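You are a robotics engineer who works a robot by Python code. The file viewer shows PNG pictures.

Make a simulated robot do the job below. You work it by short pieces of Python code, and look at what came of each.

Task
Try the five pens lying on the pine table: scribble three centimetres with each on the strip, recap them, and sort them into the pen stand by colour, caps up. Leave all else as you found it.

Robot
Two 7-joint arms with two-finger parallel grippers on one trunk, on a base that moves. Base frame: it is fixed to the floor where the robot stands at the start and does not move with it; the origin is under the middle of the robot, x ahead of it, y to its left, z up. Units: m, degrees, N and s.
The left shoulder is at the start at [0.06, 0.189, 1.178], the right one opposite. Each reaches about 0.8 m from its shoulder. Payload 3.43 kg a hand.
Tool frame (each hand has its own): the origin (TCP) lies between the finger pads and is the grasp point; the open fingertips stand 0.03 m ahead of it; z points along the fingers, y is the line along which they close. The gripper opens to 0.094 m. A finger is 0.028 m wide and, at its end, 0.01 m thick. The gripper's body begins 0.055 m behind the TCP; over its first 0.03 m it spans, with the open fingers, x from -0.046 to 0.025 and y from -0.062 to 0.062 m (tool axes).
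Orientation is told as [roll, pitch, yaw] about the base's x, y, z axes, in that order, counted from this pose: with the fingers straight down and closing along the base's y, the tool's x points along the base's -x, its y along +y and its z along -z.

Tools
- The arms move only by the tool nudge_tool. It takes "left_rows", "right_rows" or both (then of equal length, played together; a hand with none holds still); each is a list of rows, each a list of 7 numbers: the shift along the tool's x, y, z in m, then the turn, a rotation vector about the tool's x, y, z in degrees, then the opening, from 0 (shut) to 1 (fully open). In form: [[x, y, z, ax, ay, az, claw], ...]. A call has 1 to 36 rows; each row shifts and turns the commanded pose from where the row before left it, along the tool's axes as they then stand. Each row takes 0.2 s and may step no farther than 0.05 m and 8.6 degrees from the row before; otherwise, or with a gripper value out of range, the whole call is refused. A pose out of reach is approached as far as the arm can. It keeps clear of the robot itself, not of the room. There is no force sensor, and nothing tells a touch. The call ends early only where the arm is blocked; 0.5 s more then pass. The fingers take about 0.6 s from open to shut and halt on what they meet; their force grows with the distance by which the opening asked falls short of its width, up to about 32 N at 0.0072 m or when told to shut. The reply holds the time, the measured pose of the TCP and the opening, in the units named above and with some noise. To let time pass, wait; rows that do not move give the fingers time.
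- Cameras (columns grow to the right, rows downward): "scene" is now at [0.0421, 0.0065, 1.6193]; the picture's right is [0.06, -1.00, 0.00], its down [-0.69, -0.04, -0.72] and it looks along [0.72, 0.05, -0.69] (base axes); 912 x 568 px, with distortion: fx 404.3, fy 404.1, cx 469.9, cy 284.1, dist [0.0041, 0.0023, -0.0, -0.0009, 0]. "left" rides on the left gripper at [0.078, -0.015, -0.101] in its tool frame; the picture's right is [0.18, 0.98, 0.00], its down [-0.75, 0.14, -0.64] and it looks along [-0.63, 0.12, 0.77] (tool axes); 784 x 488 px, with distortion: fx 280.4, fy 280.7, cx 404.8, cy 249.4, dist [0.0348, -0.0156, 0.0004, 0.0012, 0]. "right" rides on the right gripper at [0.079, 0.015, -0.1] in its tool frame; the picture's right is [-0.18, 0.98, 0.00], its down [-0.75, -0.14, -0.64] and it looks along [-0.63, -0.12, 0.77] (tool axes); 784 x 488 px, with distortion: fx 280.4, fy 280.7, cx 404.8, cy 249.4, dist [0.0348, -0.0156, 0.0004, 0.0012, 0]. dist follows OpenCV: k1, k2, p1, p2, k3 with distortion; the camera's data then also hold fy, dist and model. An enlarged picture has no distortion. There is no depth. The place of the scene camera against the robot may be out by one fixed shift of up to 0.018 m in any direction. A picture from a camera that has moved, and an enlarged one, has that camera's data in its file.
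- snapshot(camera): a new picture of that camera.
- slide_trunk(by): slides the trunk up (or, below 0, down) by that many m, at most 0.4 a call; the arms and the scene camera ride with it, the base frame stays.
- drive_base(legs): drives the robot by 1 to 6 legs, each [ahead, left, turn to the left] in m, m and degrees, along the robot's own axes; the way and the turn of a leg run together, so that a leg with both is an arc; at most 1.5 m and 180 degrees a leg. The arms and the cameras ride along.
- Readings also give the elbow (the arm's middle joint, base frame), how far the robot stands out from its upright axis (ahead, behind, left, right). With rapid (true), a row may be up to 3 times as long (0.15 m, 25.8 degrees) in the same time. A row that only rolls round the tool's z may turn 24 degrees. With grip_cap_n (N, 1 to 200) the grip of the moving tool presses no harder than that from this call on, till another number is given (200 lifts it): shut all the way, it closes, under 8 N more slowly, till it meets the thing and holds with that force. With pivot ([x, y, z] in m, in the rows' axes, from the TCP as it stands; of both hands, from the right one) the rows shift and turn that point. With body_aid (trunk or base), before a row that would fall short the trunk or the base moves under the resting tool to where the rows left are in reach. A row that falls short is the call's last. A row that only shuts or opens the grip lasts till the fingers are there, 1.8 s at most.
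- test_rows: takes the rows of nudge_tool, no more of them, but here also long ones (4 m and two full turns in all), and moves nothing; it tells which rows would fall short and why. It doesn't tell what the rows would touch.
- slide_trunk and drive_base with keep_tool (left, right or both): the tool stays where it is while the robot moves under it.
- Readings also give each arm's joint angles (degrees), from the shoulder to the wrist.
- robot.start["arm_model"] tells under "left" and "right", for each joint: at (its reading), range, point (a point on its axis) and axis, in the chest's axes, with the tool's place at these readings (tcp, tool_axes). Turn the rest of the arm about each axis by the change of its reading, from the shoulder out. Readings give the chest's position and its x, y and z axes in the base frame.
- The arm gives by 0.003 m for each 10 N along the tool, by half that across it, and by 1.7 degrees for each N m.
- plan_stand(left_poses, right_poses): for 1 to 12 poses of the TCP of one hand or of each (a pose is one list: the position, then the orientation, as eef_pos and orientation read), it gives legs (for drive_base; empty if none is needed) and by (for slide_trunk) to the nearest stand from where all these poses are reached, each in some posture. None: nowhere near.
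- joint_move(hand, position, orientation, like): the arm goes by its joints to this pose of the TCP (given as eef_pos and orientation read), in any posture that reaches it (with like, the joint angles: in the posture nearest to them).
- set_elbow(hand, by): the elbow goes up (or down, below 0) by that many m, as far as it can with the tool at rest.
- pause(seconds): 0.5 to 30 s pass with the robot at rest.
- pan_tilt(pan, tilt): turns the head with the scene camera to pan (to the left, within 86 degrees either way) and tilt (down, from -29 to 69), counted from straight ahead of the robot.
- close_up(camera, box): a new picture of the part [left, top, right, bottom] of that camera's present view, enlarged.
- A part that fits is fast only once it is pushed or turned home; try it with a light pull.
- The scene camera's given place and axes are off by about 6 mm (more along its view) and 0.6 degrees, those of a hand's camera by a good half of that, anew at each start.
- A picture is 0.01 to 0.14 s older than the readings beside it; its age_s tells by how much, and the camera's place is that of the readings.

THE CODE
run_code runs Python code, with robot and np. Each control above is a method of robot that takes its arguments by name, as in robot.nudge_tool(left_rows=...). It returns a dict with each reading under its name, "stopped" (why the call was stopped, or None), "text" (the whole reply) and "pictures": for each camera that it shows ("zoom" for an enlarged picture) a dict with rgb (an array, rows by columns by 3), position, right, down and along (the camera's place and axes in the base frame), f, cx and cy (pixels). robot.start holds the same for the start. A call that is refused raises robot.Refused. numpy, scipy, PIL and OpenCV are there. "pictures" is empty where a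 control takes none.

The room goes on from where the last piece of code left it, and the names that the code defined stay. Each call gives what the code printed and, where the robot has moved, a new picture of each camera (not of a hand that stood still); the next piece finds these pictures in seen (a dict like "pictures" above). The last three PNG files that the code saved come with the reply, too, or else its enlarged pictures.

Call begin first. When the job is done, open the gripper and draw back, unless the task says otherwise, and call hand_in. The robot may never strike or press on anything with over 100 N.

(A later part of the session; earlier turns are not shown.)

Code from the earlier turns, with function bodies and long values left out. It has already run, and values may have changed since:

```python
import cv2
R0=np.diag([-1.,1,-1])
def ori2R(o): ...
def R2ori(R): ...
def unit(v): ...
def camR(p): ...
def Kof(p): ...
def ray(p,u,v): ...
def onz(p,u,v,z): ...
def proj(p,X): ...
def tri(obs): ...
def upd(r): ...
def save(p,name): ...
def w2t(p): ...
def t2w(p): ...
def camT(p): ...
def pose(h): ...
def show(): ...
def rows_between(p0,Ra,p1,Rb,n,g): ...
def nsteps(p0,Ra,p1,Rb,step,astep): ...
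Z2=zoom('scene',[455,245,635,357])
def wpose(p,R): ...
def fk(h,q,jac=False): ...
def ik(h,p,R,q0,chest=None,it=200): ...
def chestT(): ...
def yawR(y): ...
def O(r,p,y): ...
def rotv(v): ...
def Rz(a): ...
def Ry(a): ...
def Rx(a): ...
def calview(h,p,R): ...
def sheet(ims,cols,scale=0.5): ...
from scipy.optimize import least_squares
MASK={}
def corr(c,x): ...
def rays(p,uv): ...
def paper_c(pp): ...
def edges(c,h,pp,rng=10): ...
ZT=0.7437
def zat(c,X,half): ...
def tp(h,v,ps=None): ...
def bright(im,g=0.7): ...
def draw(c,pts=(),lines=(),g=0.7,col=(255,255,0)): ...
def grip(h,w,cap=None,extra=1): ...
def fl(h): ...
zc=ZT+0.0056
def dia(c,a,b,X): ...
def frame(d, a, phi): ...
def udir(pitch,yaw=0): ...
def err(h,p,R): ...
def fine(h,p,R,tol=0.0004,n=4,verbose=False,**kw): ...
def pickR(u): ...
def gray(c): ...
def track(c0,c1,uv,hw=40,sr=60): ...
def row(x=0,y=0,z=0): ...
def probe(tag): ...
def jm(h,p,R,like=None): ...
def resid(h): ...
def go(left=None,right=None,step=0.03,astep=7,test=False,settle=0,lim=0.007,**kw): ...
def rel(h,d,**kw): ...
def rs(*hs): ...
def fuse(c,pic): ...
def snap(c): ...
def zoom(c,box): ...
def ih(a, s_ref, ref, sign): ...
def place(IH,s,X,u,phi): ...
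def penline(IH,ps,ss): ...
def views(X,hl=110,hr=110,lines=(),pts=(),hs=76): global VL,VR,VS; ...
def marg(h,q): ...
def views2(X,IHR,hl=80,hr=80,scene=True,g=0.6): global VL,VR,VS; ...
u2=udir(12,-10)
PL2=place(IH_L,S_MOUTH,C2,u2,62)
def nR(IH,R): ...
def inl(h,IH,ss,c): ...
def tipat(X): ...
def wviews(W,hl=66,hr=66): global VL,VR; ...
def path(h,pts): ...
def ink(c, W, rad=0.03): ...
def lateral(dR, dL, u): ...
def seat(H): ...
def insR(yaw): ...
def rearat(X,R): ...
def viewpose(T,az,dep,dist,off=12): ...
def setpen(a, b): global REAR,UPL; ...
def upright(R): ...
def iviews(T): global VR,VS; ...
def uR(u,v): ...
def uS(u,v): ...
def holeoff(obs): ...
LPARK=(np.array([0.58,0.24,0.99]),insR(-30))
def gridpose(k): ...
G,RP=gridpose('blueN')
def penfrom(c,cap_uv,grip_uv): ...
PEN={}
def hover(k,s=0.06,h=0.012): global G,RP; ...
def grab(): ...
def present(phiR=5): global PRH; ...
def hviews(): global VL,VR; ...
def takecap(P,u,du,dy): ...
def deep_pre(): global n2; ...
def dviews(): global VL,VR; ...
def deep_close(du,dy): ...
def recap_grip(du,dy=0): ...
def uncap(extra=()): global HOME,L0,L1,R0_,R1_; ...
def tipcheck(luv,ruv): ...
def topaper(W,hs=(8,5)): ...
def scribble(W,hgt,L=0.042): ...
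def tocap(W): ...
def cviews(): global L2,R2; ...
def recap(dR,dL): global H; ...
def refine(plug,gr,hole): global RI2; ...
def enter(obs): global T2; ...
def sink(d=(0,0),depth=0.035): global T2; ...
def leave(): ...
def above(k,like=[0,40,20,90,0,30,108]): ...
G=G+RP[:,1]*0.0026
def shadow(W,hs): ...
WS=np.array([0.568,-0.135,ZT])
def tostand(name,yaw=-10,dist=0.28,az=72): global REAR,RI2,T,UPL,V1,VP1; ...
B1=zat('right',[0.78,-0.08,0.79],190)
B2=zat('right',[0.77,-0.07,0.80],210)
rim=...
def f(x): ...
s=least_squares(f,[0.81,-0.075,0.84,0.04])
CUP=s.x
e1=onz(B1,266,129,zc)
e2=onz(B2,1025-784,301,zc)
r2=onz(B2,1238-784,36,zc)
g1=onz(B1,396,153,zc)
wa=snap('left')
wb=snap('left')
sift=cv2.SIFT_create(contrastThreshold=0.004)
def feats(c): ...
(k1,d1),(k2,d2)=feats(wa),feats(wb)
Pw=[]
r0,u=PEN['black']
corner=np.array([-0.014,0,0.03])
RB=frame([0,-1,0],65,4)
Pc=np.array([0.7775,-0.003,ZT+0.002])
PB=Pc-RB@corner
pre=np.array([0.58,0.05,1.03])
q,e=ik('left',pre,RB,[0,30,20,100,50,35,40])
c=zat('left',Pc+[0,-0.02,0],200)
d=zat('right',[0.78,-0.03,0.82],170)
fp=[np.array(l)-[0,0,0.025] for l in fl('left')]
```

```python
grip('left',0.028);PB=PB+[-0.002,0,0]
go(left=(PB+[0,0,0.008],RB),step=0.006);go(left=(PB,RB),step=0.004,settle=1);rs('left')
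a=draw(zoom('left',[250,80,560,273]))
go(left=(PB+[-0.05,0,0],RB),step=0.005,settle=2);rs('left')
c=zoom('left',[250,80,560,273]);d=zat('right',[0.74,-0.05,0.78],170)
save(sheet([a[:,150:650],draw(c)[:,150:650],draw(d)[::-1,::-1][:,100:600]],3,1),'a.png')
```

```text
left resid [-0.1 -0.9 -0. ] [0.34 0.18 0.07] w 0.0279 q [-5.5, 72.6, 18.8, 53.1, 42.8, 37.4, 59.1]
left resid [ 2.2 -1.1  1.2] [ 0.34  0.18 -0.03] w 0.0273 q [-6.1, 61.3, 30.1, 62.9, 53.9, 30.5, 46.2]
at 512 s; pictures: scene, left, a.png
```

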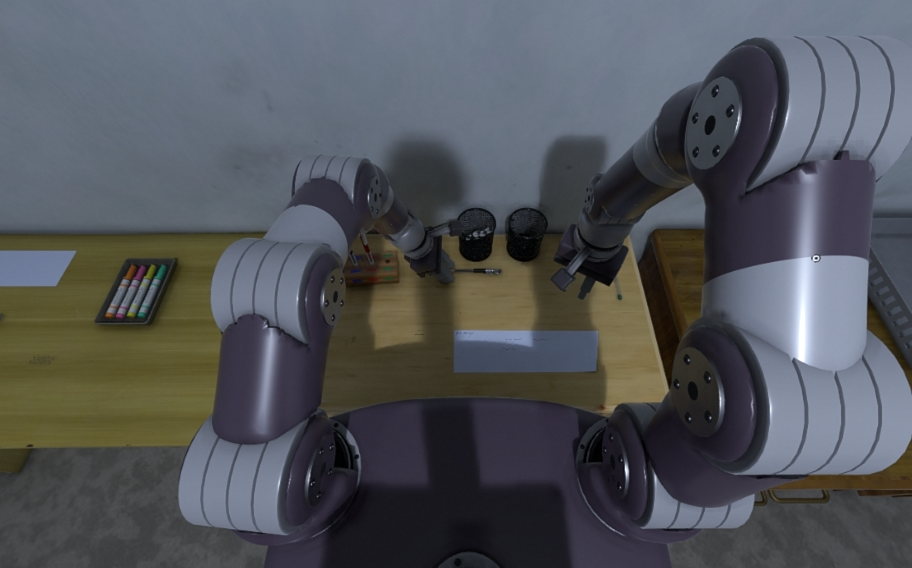

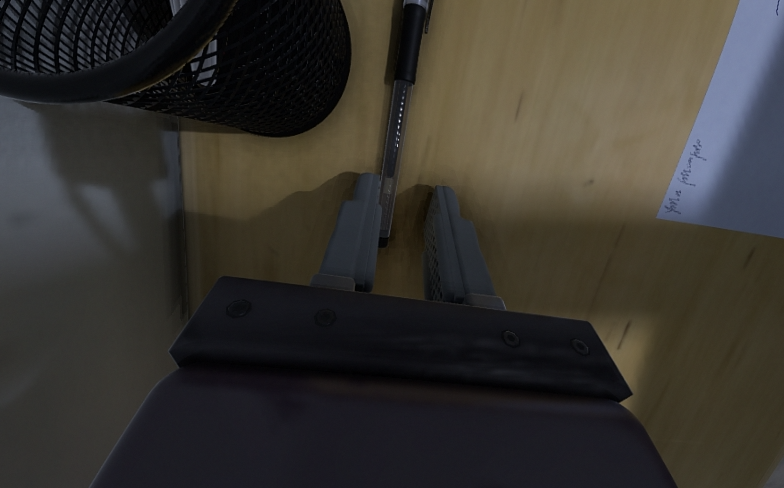

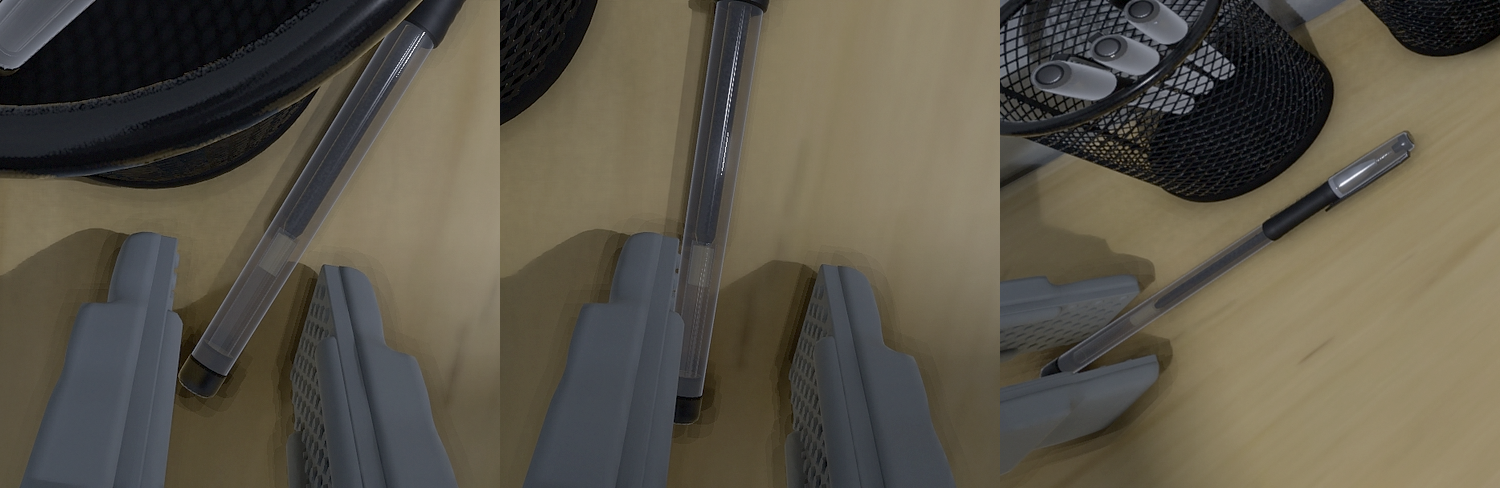

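```python
P1=PB+[-0.042,0,-0.001]
go(left=(P1,RB),step=0.004,settle=1);grip('left',0,cap=15);grip('left',0,cap=200);rs('left')
go(left=(P1+[0,0,0.005],RB),step=0.003);go(left=(P1+[-0.08,0,0.005],RB),step=0.01);go(left=(P1+[-0.08,0,0.0003],RB),step=0.002,settle=1);rs('left')
grip('left',0.024);rel('left',[0,0,0.04],step=0.01)
c=zat('left',[0.655,-0.04,zc],200);d=zat('right',[0.66,-0.07,0.75],170)
save(sheet([draw(c)[:,150:650],draw(d)[::-1,::-1]],2,1),'a.png')
```

```text
left resid [-0.3  0.4  0.8] [ 0.34  0.09 -0.18] w 0.0083 q [-5.8, 63.3, 28.2, 61.5, 51.8, 31.7, 48.1]
left resid [ 0.7 -0.5  0.6] [0.24 0.28 0.03] w 0.0082 q [-7.0, 46.9, 48.2, 69.9, 71.9, 25.6, 26.6]
at 520 s; pictures: scene, left, a.png
```

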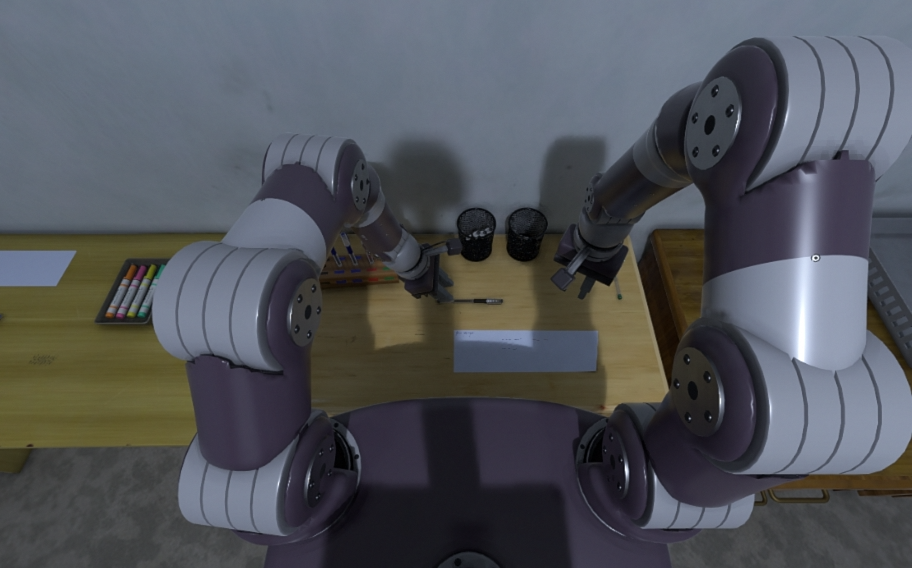

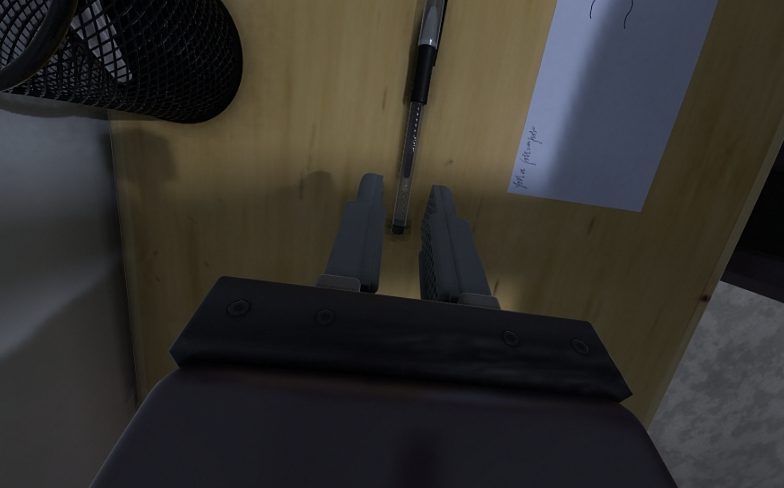

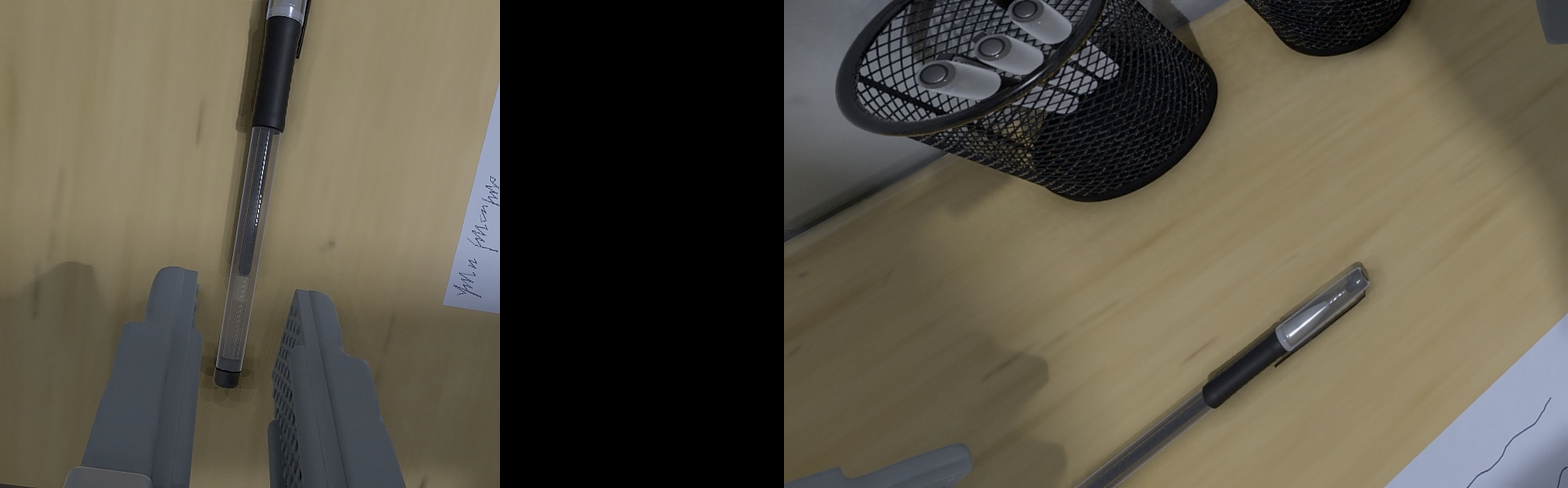

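```python
r2=onz(c,376,387,zc);m2=onz(c,437,20,zc);u=unit(m2-r2);print(r2,m2,np.linalg.norm(m2-r2));PEN['black']=(r2,u)
go(left=([0.60,0.02,0.95],RB));go(left=([0.56,0.08,1.04],RB));grip('left',0.022)
lp=np.array([0.55,0.20,1.04]);jm('left',lp,LPARK[1],ik('left',lp,LPARK[1],[30,10,50,105,-70,-50,20])[0]);go(left=LPARK);rs('left')
go(right=([0.60,-0.15,0.97],Rz(30)@R0))
above('black',[-30,40,20,90,0,30,-60]);Vh=hover('black')
```

```text
[0.6527 0.0094 0.7493] [ 0.6531 -0.1053  0.7493] 0.11471539671021533
left resid [-0.6  0.4 -1. ] [-0.11 -0.05  0.02] w 0.0218 q [46.9, 17.1, 32.9, 122.1, -84.0, -48.9, 10.0]
[-28.  40.  14.  97.   0.  29. -61.] 1.5390284911354283e-16
right resid [-1.7 -1.3 -0.9] [-0.2   0.2   0.08] w 0.0216 q [-27.1, 57.9, 23.9, 75.8, 0.2, 22.5, -62.6]
at 535 s; pictures: scene, right, left, a.png
```

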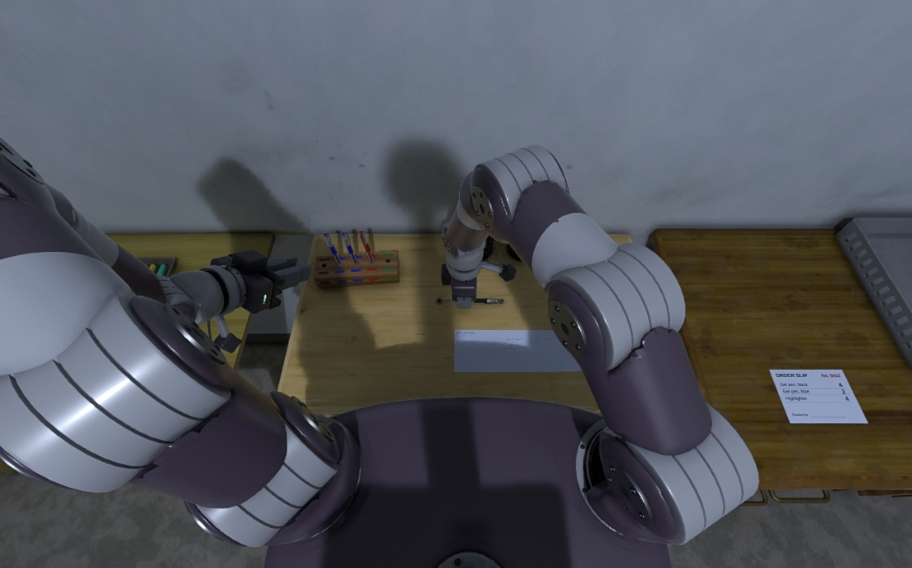

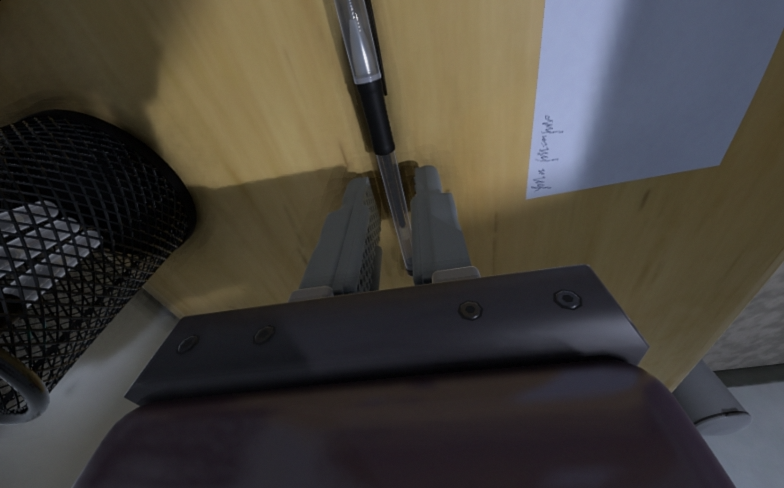

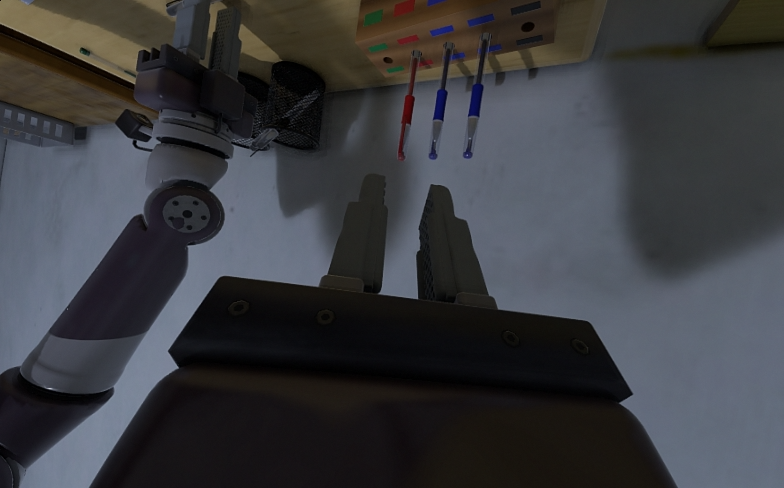

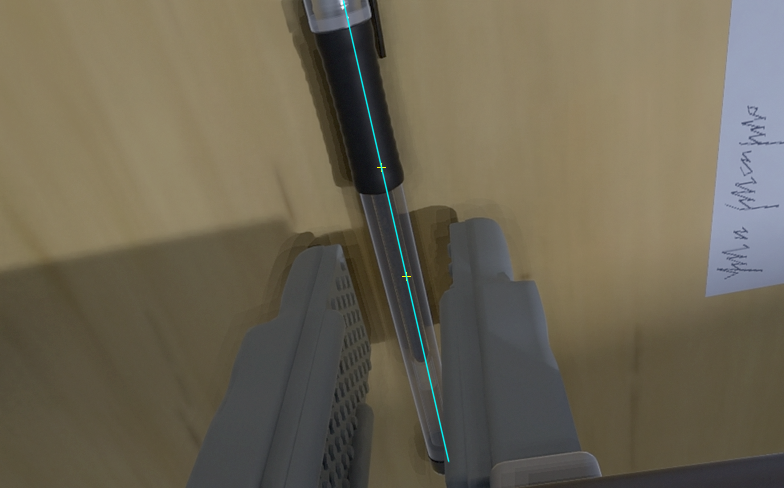

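```python
G=G-RP[:,0]*0.005-RP[:,1]*0.0009
go(right=([G[0],G[1],ZT+0.030+0.011],RP),settle=1)
grab();rel('right',[-0.05,-0.03,0.13]);go(right=([0.59,-0.10,0.95],R0));present()
```

```text
right resid [-0.2 -0.2 -0.2] [-0.1   0.2   0.08] w 0.0218 q [-27.6, 60.4, 23.5, 73.6, 0.3, 22.7, -62.3]
right resid [ 0.2 -0.5 -0.3] [-0.1   0.1   0.08] w 0.0077 q [-27.6, 60.3, 23.5, 73.6, 0.1, 22.6, -62.1]
right resid [-1.1 -0.1  0.1] [-0.2   0.2   0.08] w 0.0077 q [-27.6, 55.3, 23.5, 77.0, 0.2, 24.2, -62.1]
left resid [ 1.6  0.1 -0.4] [-0.23  0.03  0.06] w 0.0218 q [13.2, 43.0, 42.3, 110.8, -67.5, -83.4, 102.6]
right resid [-0.3 -0.3 -1.2] [-0.23 -0.16  0.24] w 0.0077 q [-30.8, 23.0, 27.9, 96.3, -20.2, 38.7, 147.2]
at 550 s; pictures: scene, right, left, a.png
```

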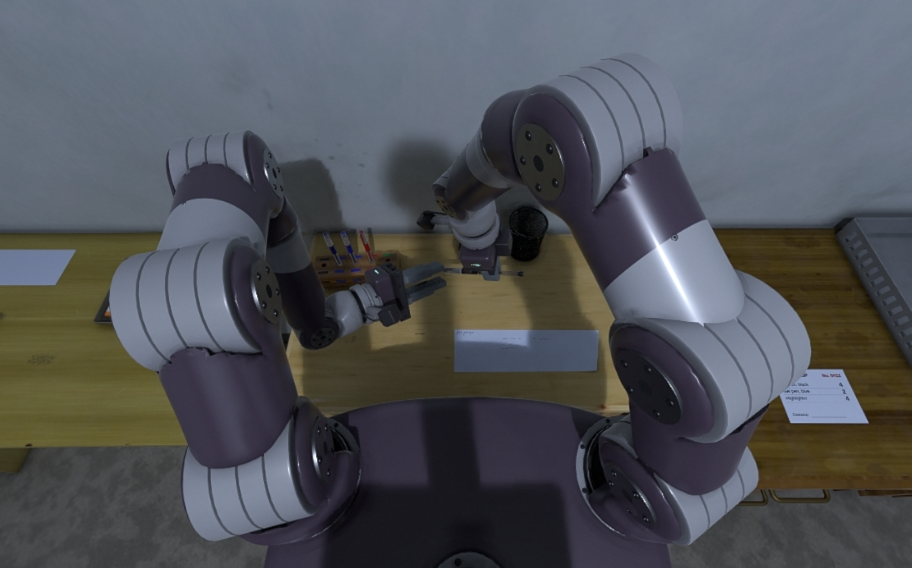

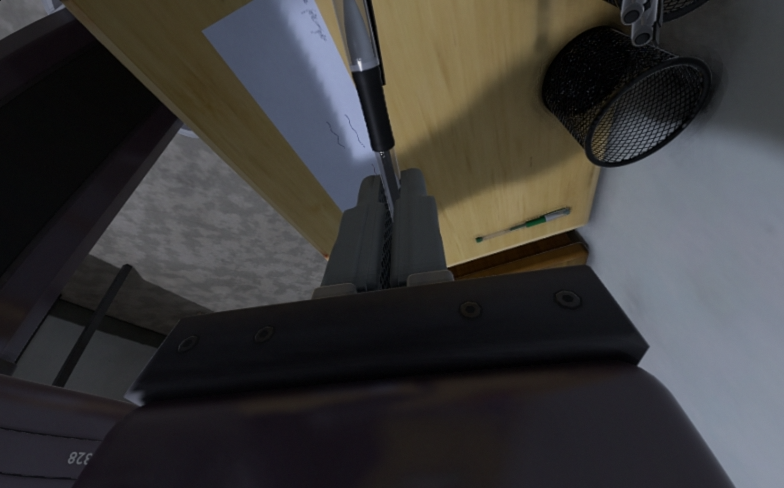

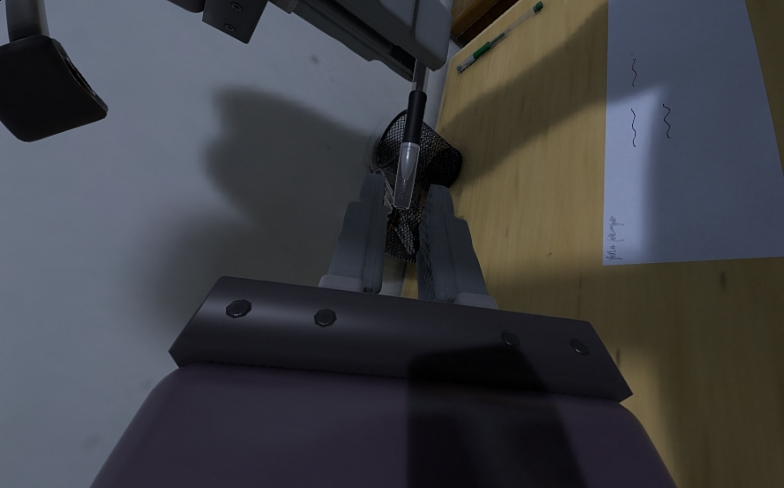

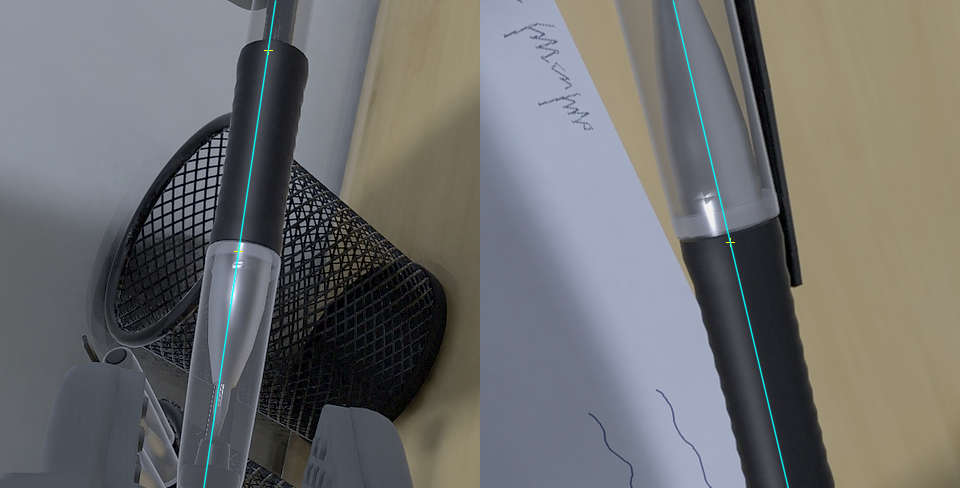

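```python
takecap(PL2,u2,1.5,0.6);deep_pre()
```

```text
left resid [ 1.9 -0.8  0.6] [ 0.24  0.17 -0.07] w 0.0098 q [5.5, 44.8, 41.2, 108.0, -60.3, -84.0, 105.2]
left resid [ 1.1 -0.4  0.6] [ 0.04  0.26 -0.02] w 0.0098 q [5.3, 45.0, 45.9, 102.7, -60.1, -83.9, 105.7]
right resid [-1.   0.2 -0.3] [-0.2   0.12 -0.15] w 0.0259 q [-5.4, 18.4, 44.4, 96.8, 69.3, 35.2, 45.4]
at 560 s; pictures: scene, right, left, b.png, a.png
```

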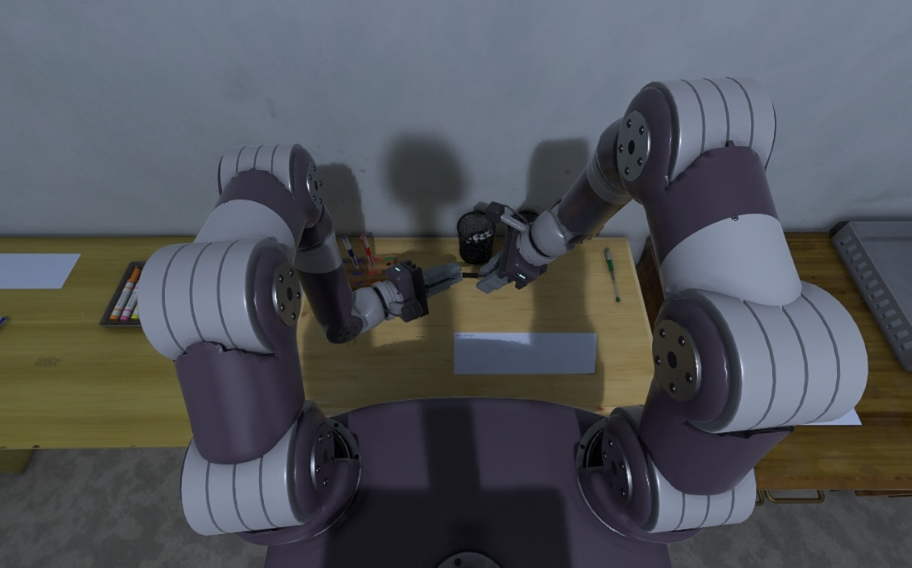

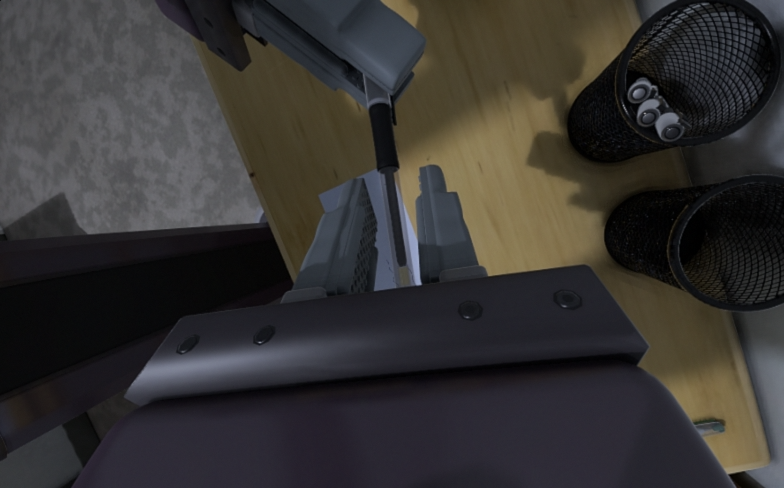

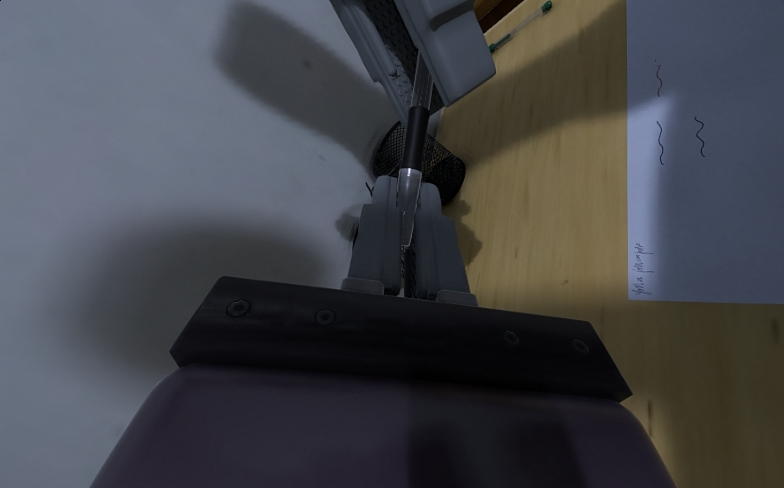

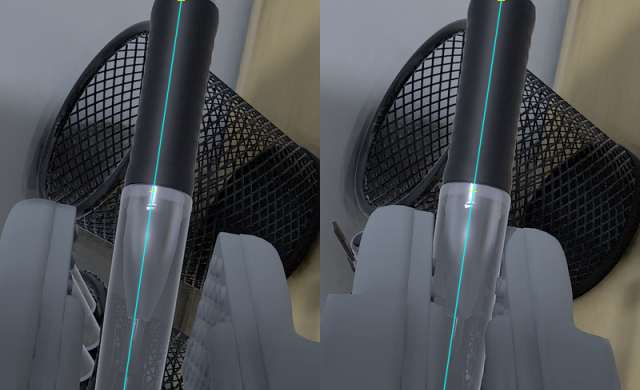

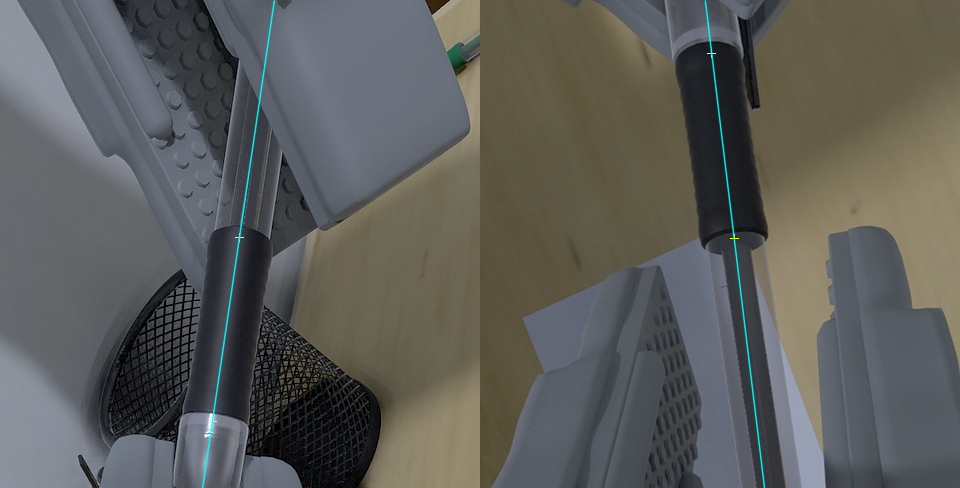

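```python
a=deep_close(0.3,0);uncap([a])
import shutil;shutil.copy('a.png','b.png')
W0=np.array([0.543,-0.20,ZT]);topaper(WS,(12,9,7))
```

```text
right resid [0.8 0.5 0.6] [-0.1   0.09  0.15] w 0.0123 q [-4.9, 19.9, 45.8, 95.4, 70.4, 35.1, 43.0]
left resid [ 1.2 -0.6  0.6] [ 0.04  0.26 -0.02] w 0.0098 q [5.3, 45.0, 45.9, 102.7, -60.1, -83.9, 105.7]
right resid [-0.4  0.3 -1.1] [-0.06  0.26  0.16] w 0.0123 q [1.6, 17.7, 45.5, 98.3, 65.9, 36.9, 41.2]
12 [ 0.1  0.3 -0.5]
9 [ 1.   0.3 -0.8]
7 [-0.6  0.4 -0.1]
right resid [-0.6  0.4 -0.1] [ 0.12 -0.01 -0.05] w 0.0123 q [-12.9, 44.2, 33.9, 91.8, -6.8, 24.9, 120.2]
at 574 s; pictures: scene, right, b.png, a.png
```

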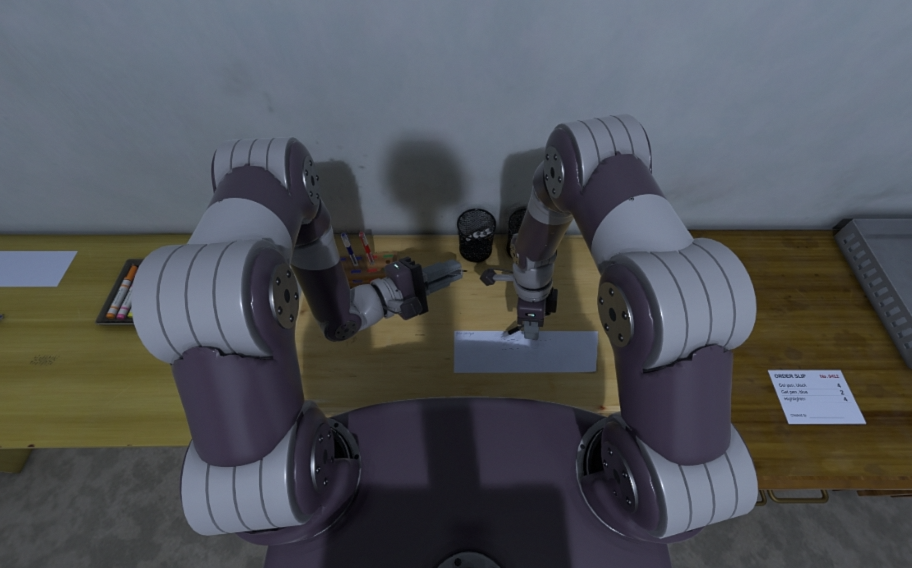

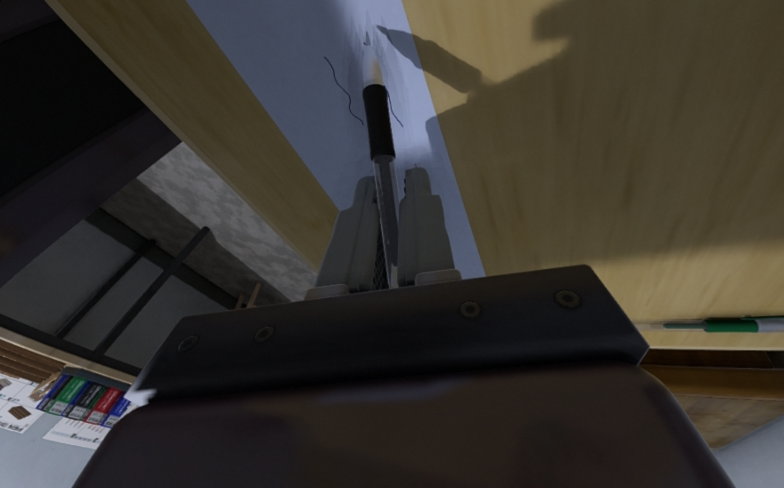

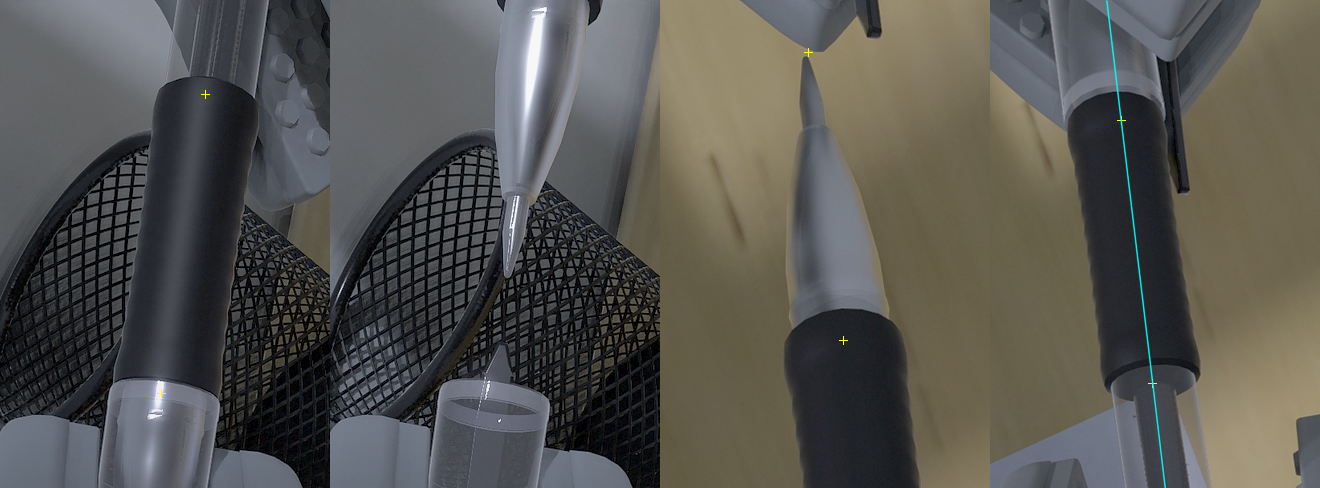

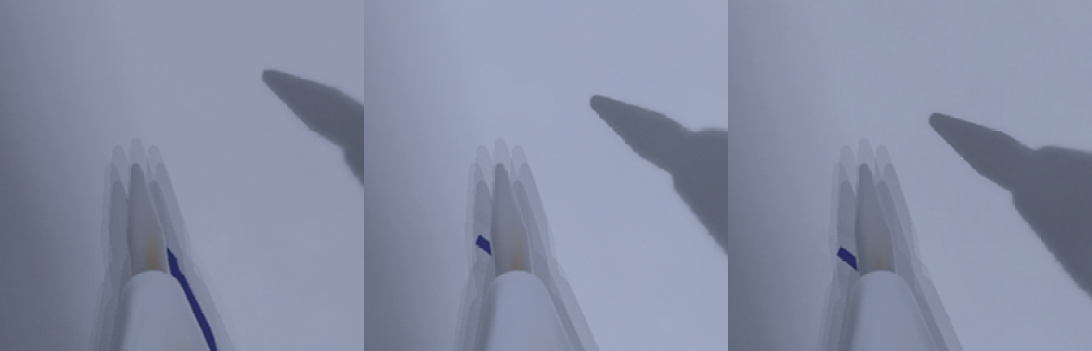

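```python
go(right=tipat(W0+[0,0,0.009]),step=0.015);go(right=tipat(W0+[0,0,0.006]),step=0.01,settle=1)
res=scribble(W0,0.0007,0.039)
if res and max(r[1] for r in res)>33: tocap(W0)
```

```text
end of stroke [-0.9  0.5  1.6]
ink [(array([ 0.5424, -0.2345,  0.7437]), np.float64(8.6), np.float64(8.4)), (array([ 0.5426, -0.2131,  0.7437]), np.float64(31.6), np.float64(32.3))]
at 581 s; pictures: scene, right, b.png
```

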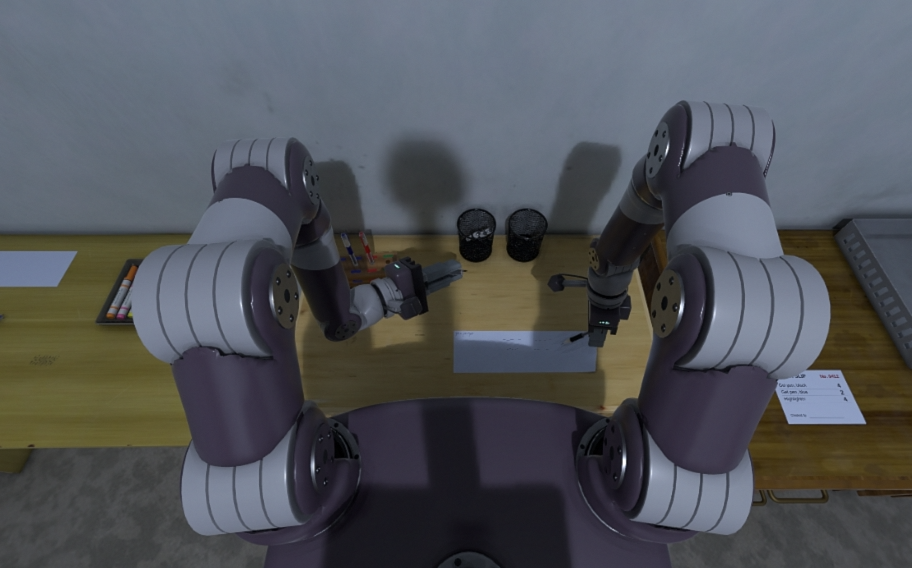

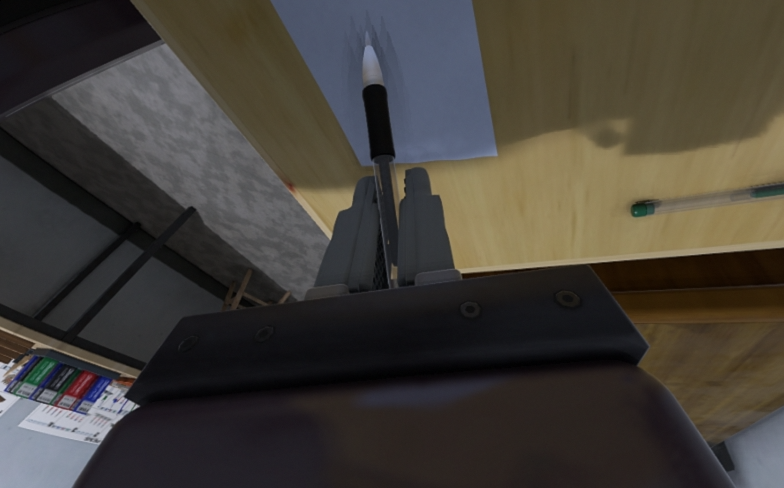

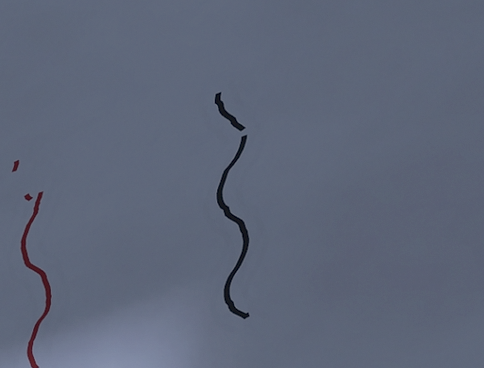

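```python
tocap(W0)
```

```text
left resid [ 1.1 -0.5  0.6] [0.04 0.13 0.12] w 0.0098 q [5.3, 42.9, 45.6, 104.5, -60.1, -83.6, 106.2]
right resid [ 0.5  2.7 -0.2] [-0.12  0.01 -0.11] w 0.0123 q [-0.3, 18.0, 42.7, 100.2, 67.1, 36.3, 42.2]
at 586 s; pictures: scene, right, a.png
```

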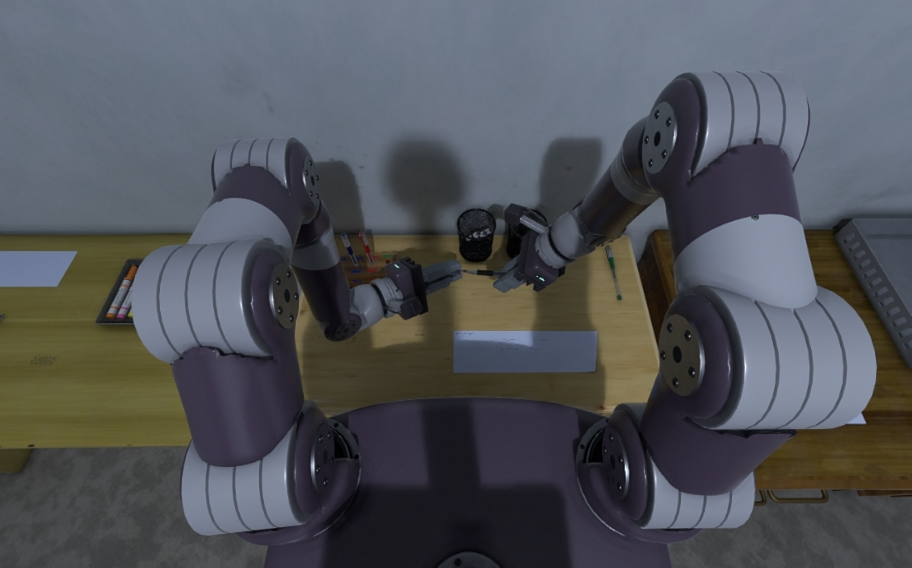

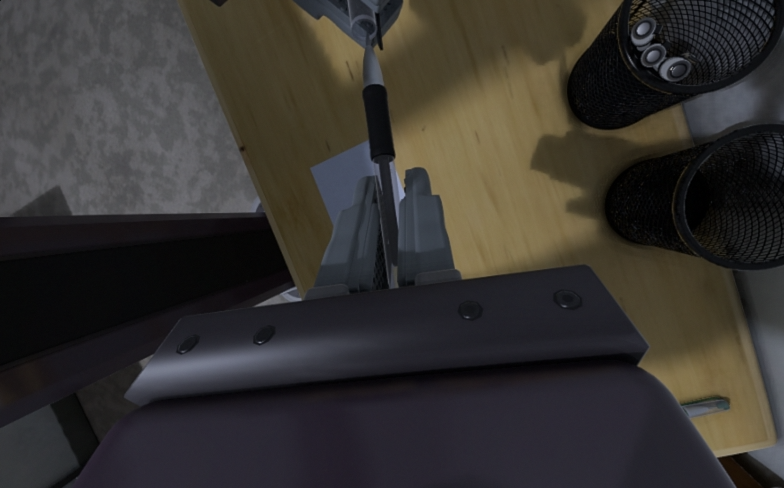

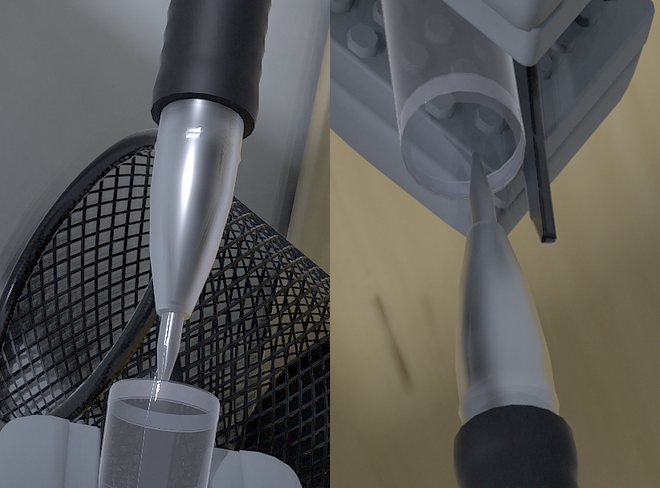

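```python
recap(1.3,-0.3)
```

```text
-4 along [-0.3, 0.9] 0.0098 0.0123
0 along [-0.5, 0.1] 0.0098 0.0123
6 along [3.0, -1.4] 0.0096 0.0123
-2 along [-1.3, 0.3] 0.0099 0.0123
0.5 along [-1.6, 0.2] 0.0099 0.0123
at 594 s; pictures: scene, right, a.png
```

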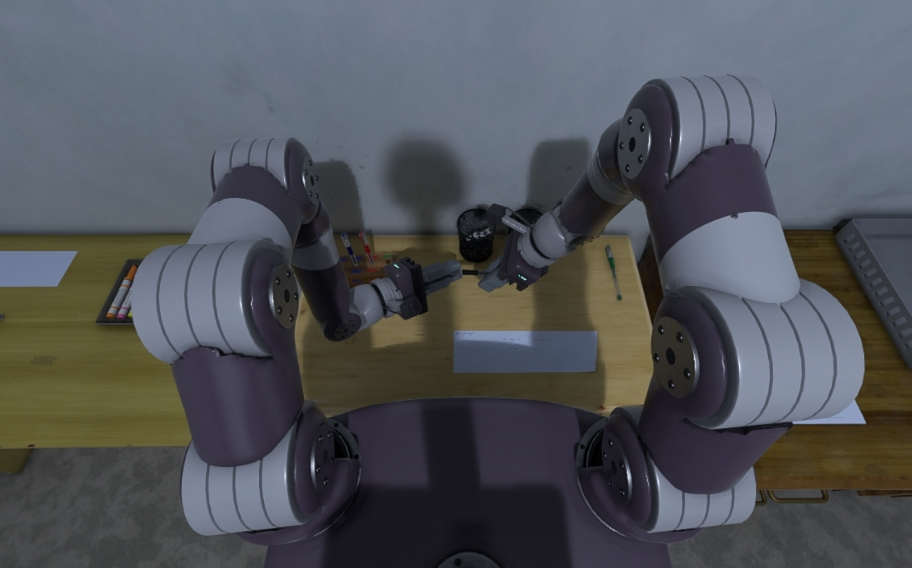

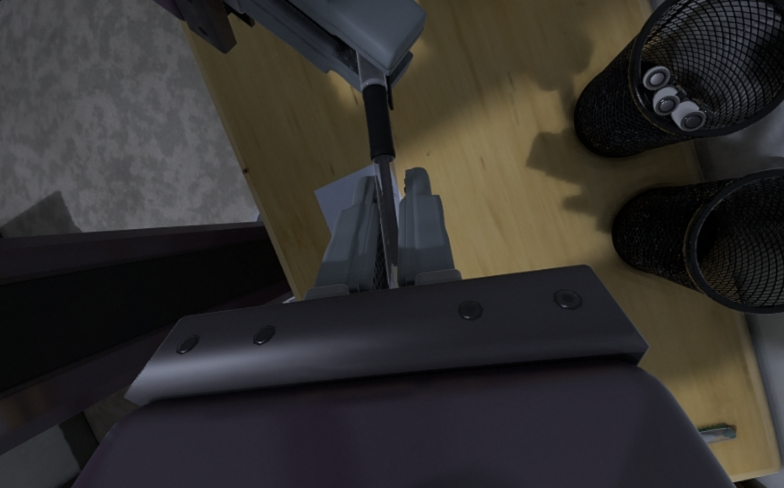

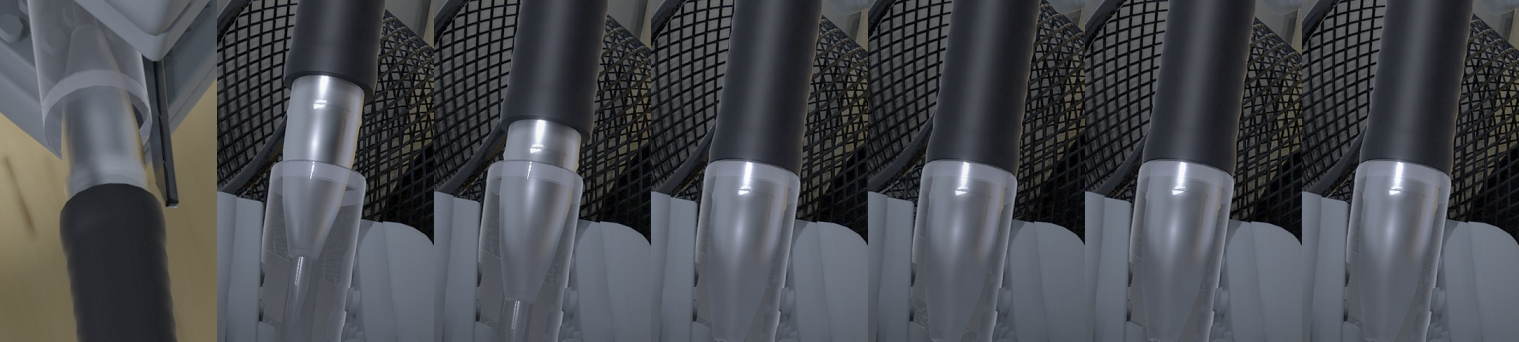

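```python
tostand('black',-10,0.35,70)
```

```text
viewer [0.6722 0.0939 0.9508]
left resid [ 1.7 -0.1 -0.5] [-0.16  0.26 -0.1 ] w 0.0097 q [29.5, 16.4, 54.3, 87.1, -59.5, -34.5, 25.4]
right resid [-0.5 -1.5 -2.4] [-0.04  0.19  0.21] w 0.0938 q [-32.6, 28.7, 41.1, 72.0, 64.2, 22.0, -94.3]
markers [[182.9894 167.4371]
 [214.4291 403.1677]] [177.0183 122.6661]
at 614 s; pictures: scene, right, left, a.png
```

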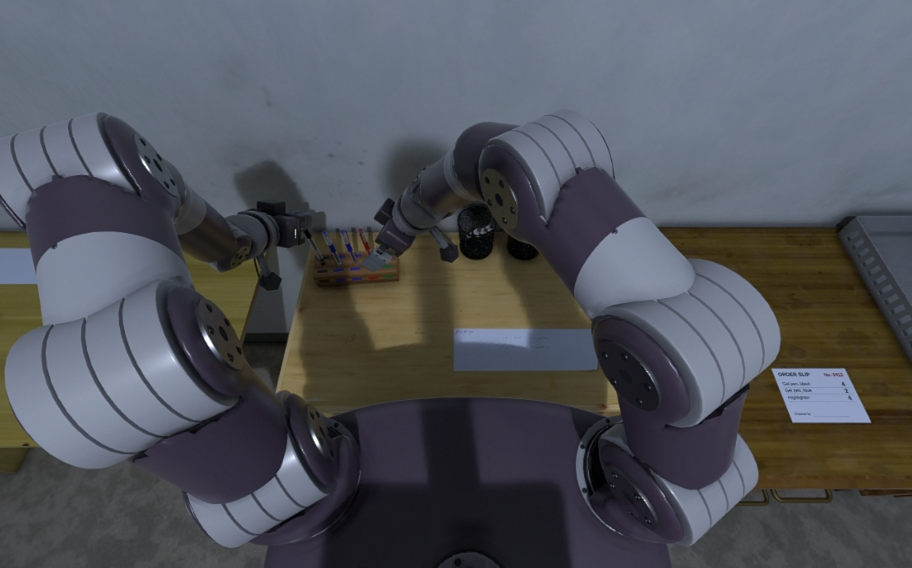

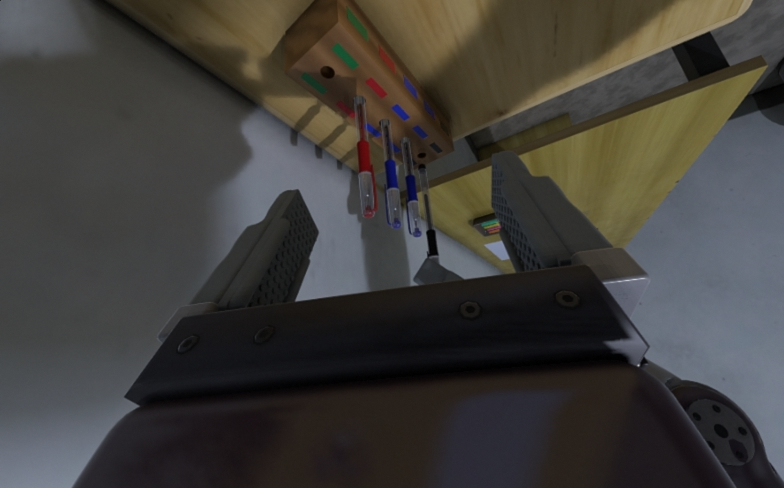

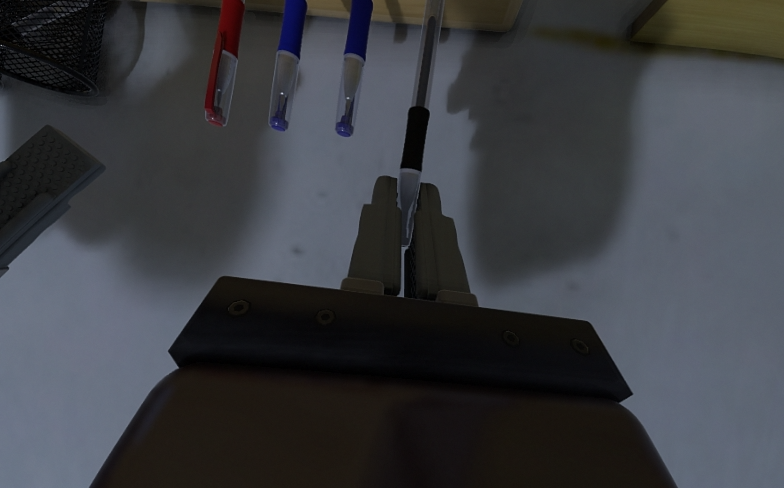

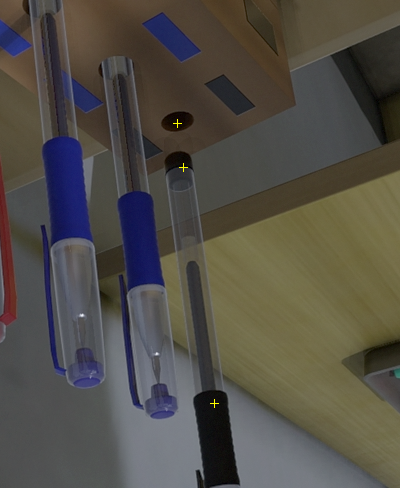

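```python
refine((179,166),(210,398),(177,121.5))
```

```text
rear change [ 1.3 -0.2 -0.5] tilt [-0.15 -0.18]
left resid [-0.1 -0.4  0.1] [ 0.02  0.11 -0.1 ] w 0.0097 q [29.6, 17.5, 55.5, 86.1, -58.1, -35.2, 23.6]
at 617 s; pictures: scene, left, a.png
```

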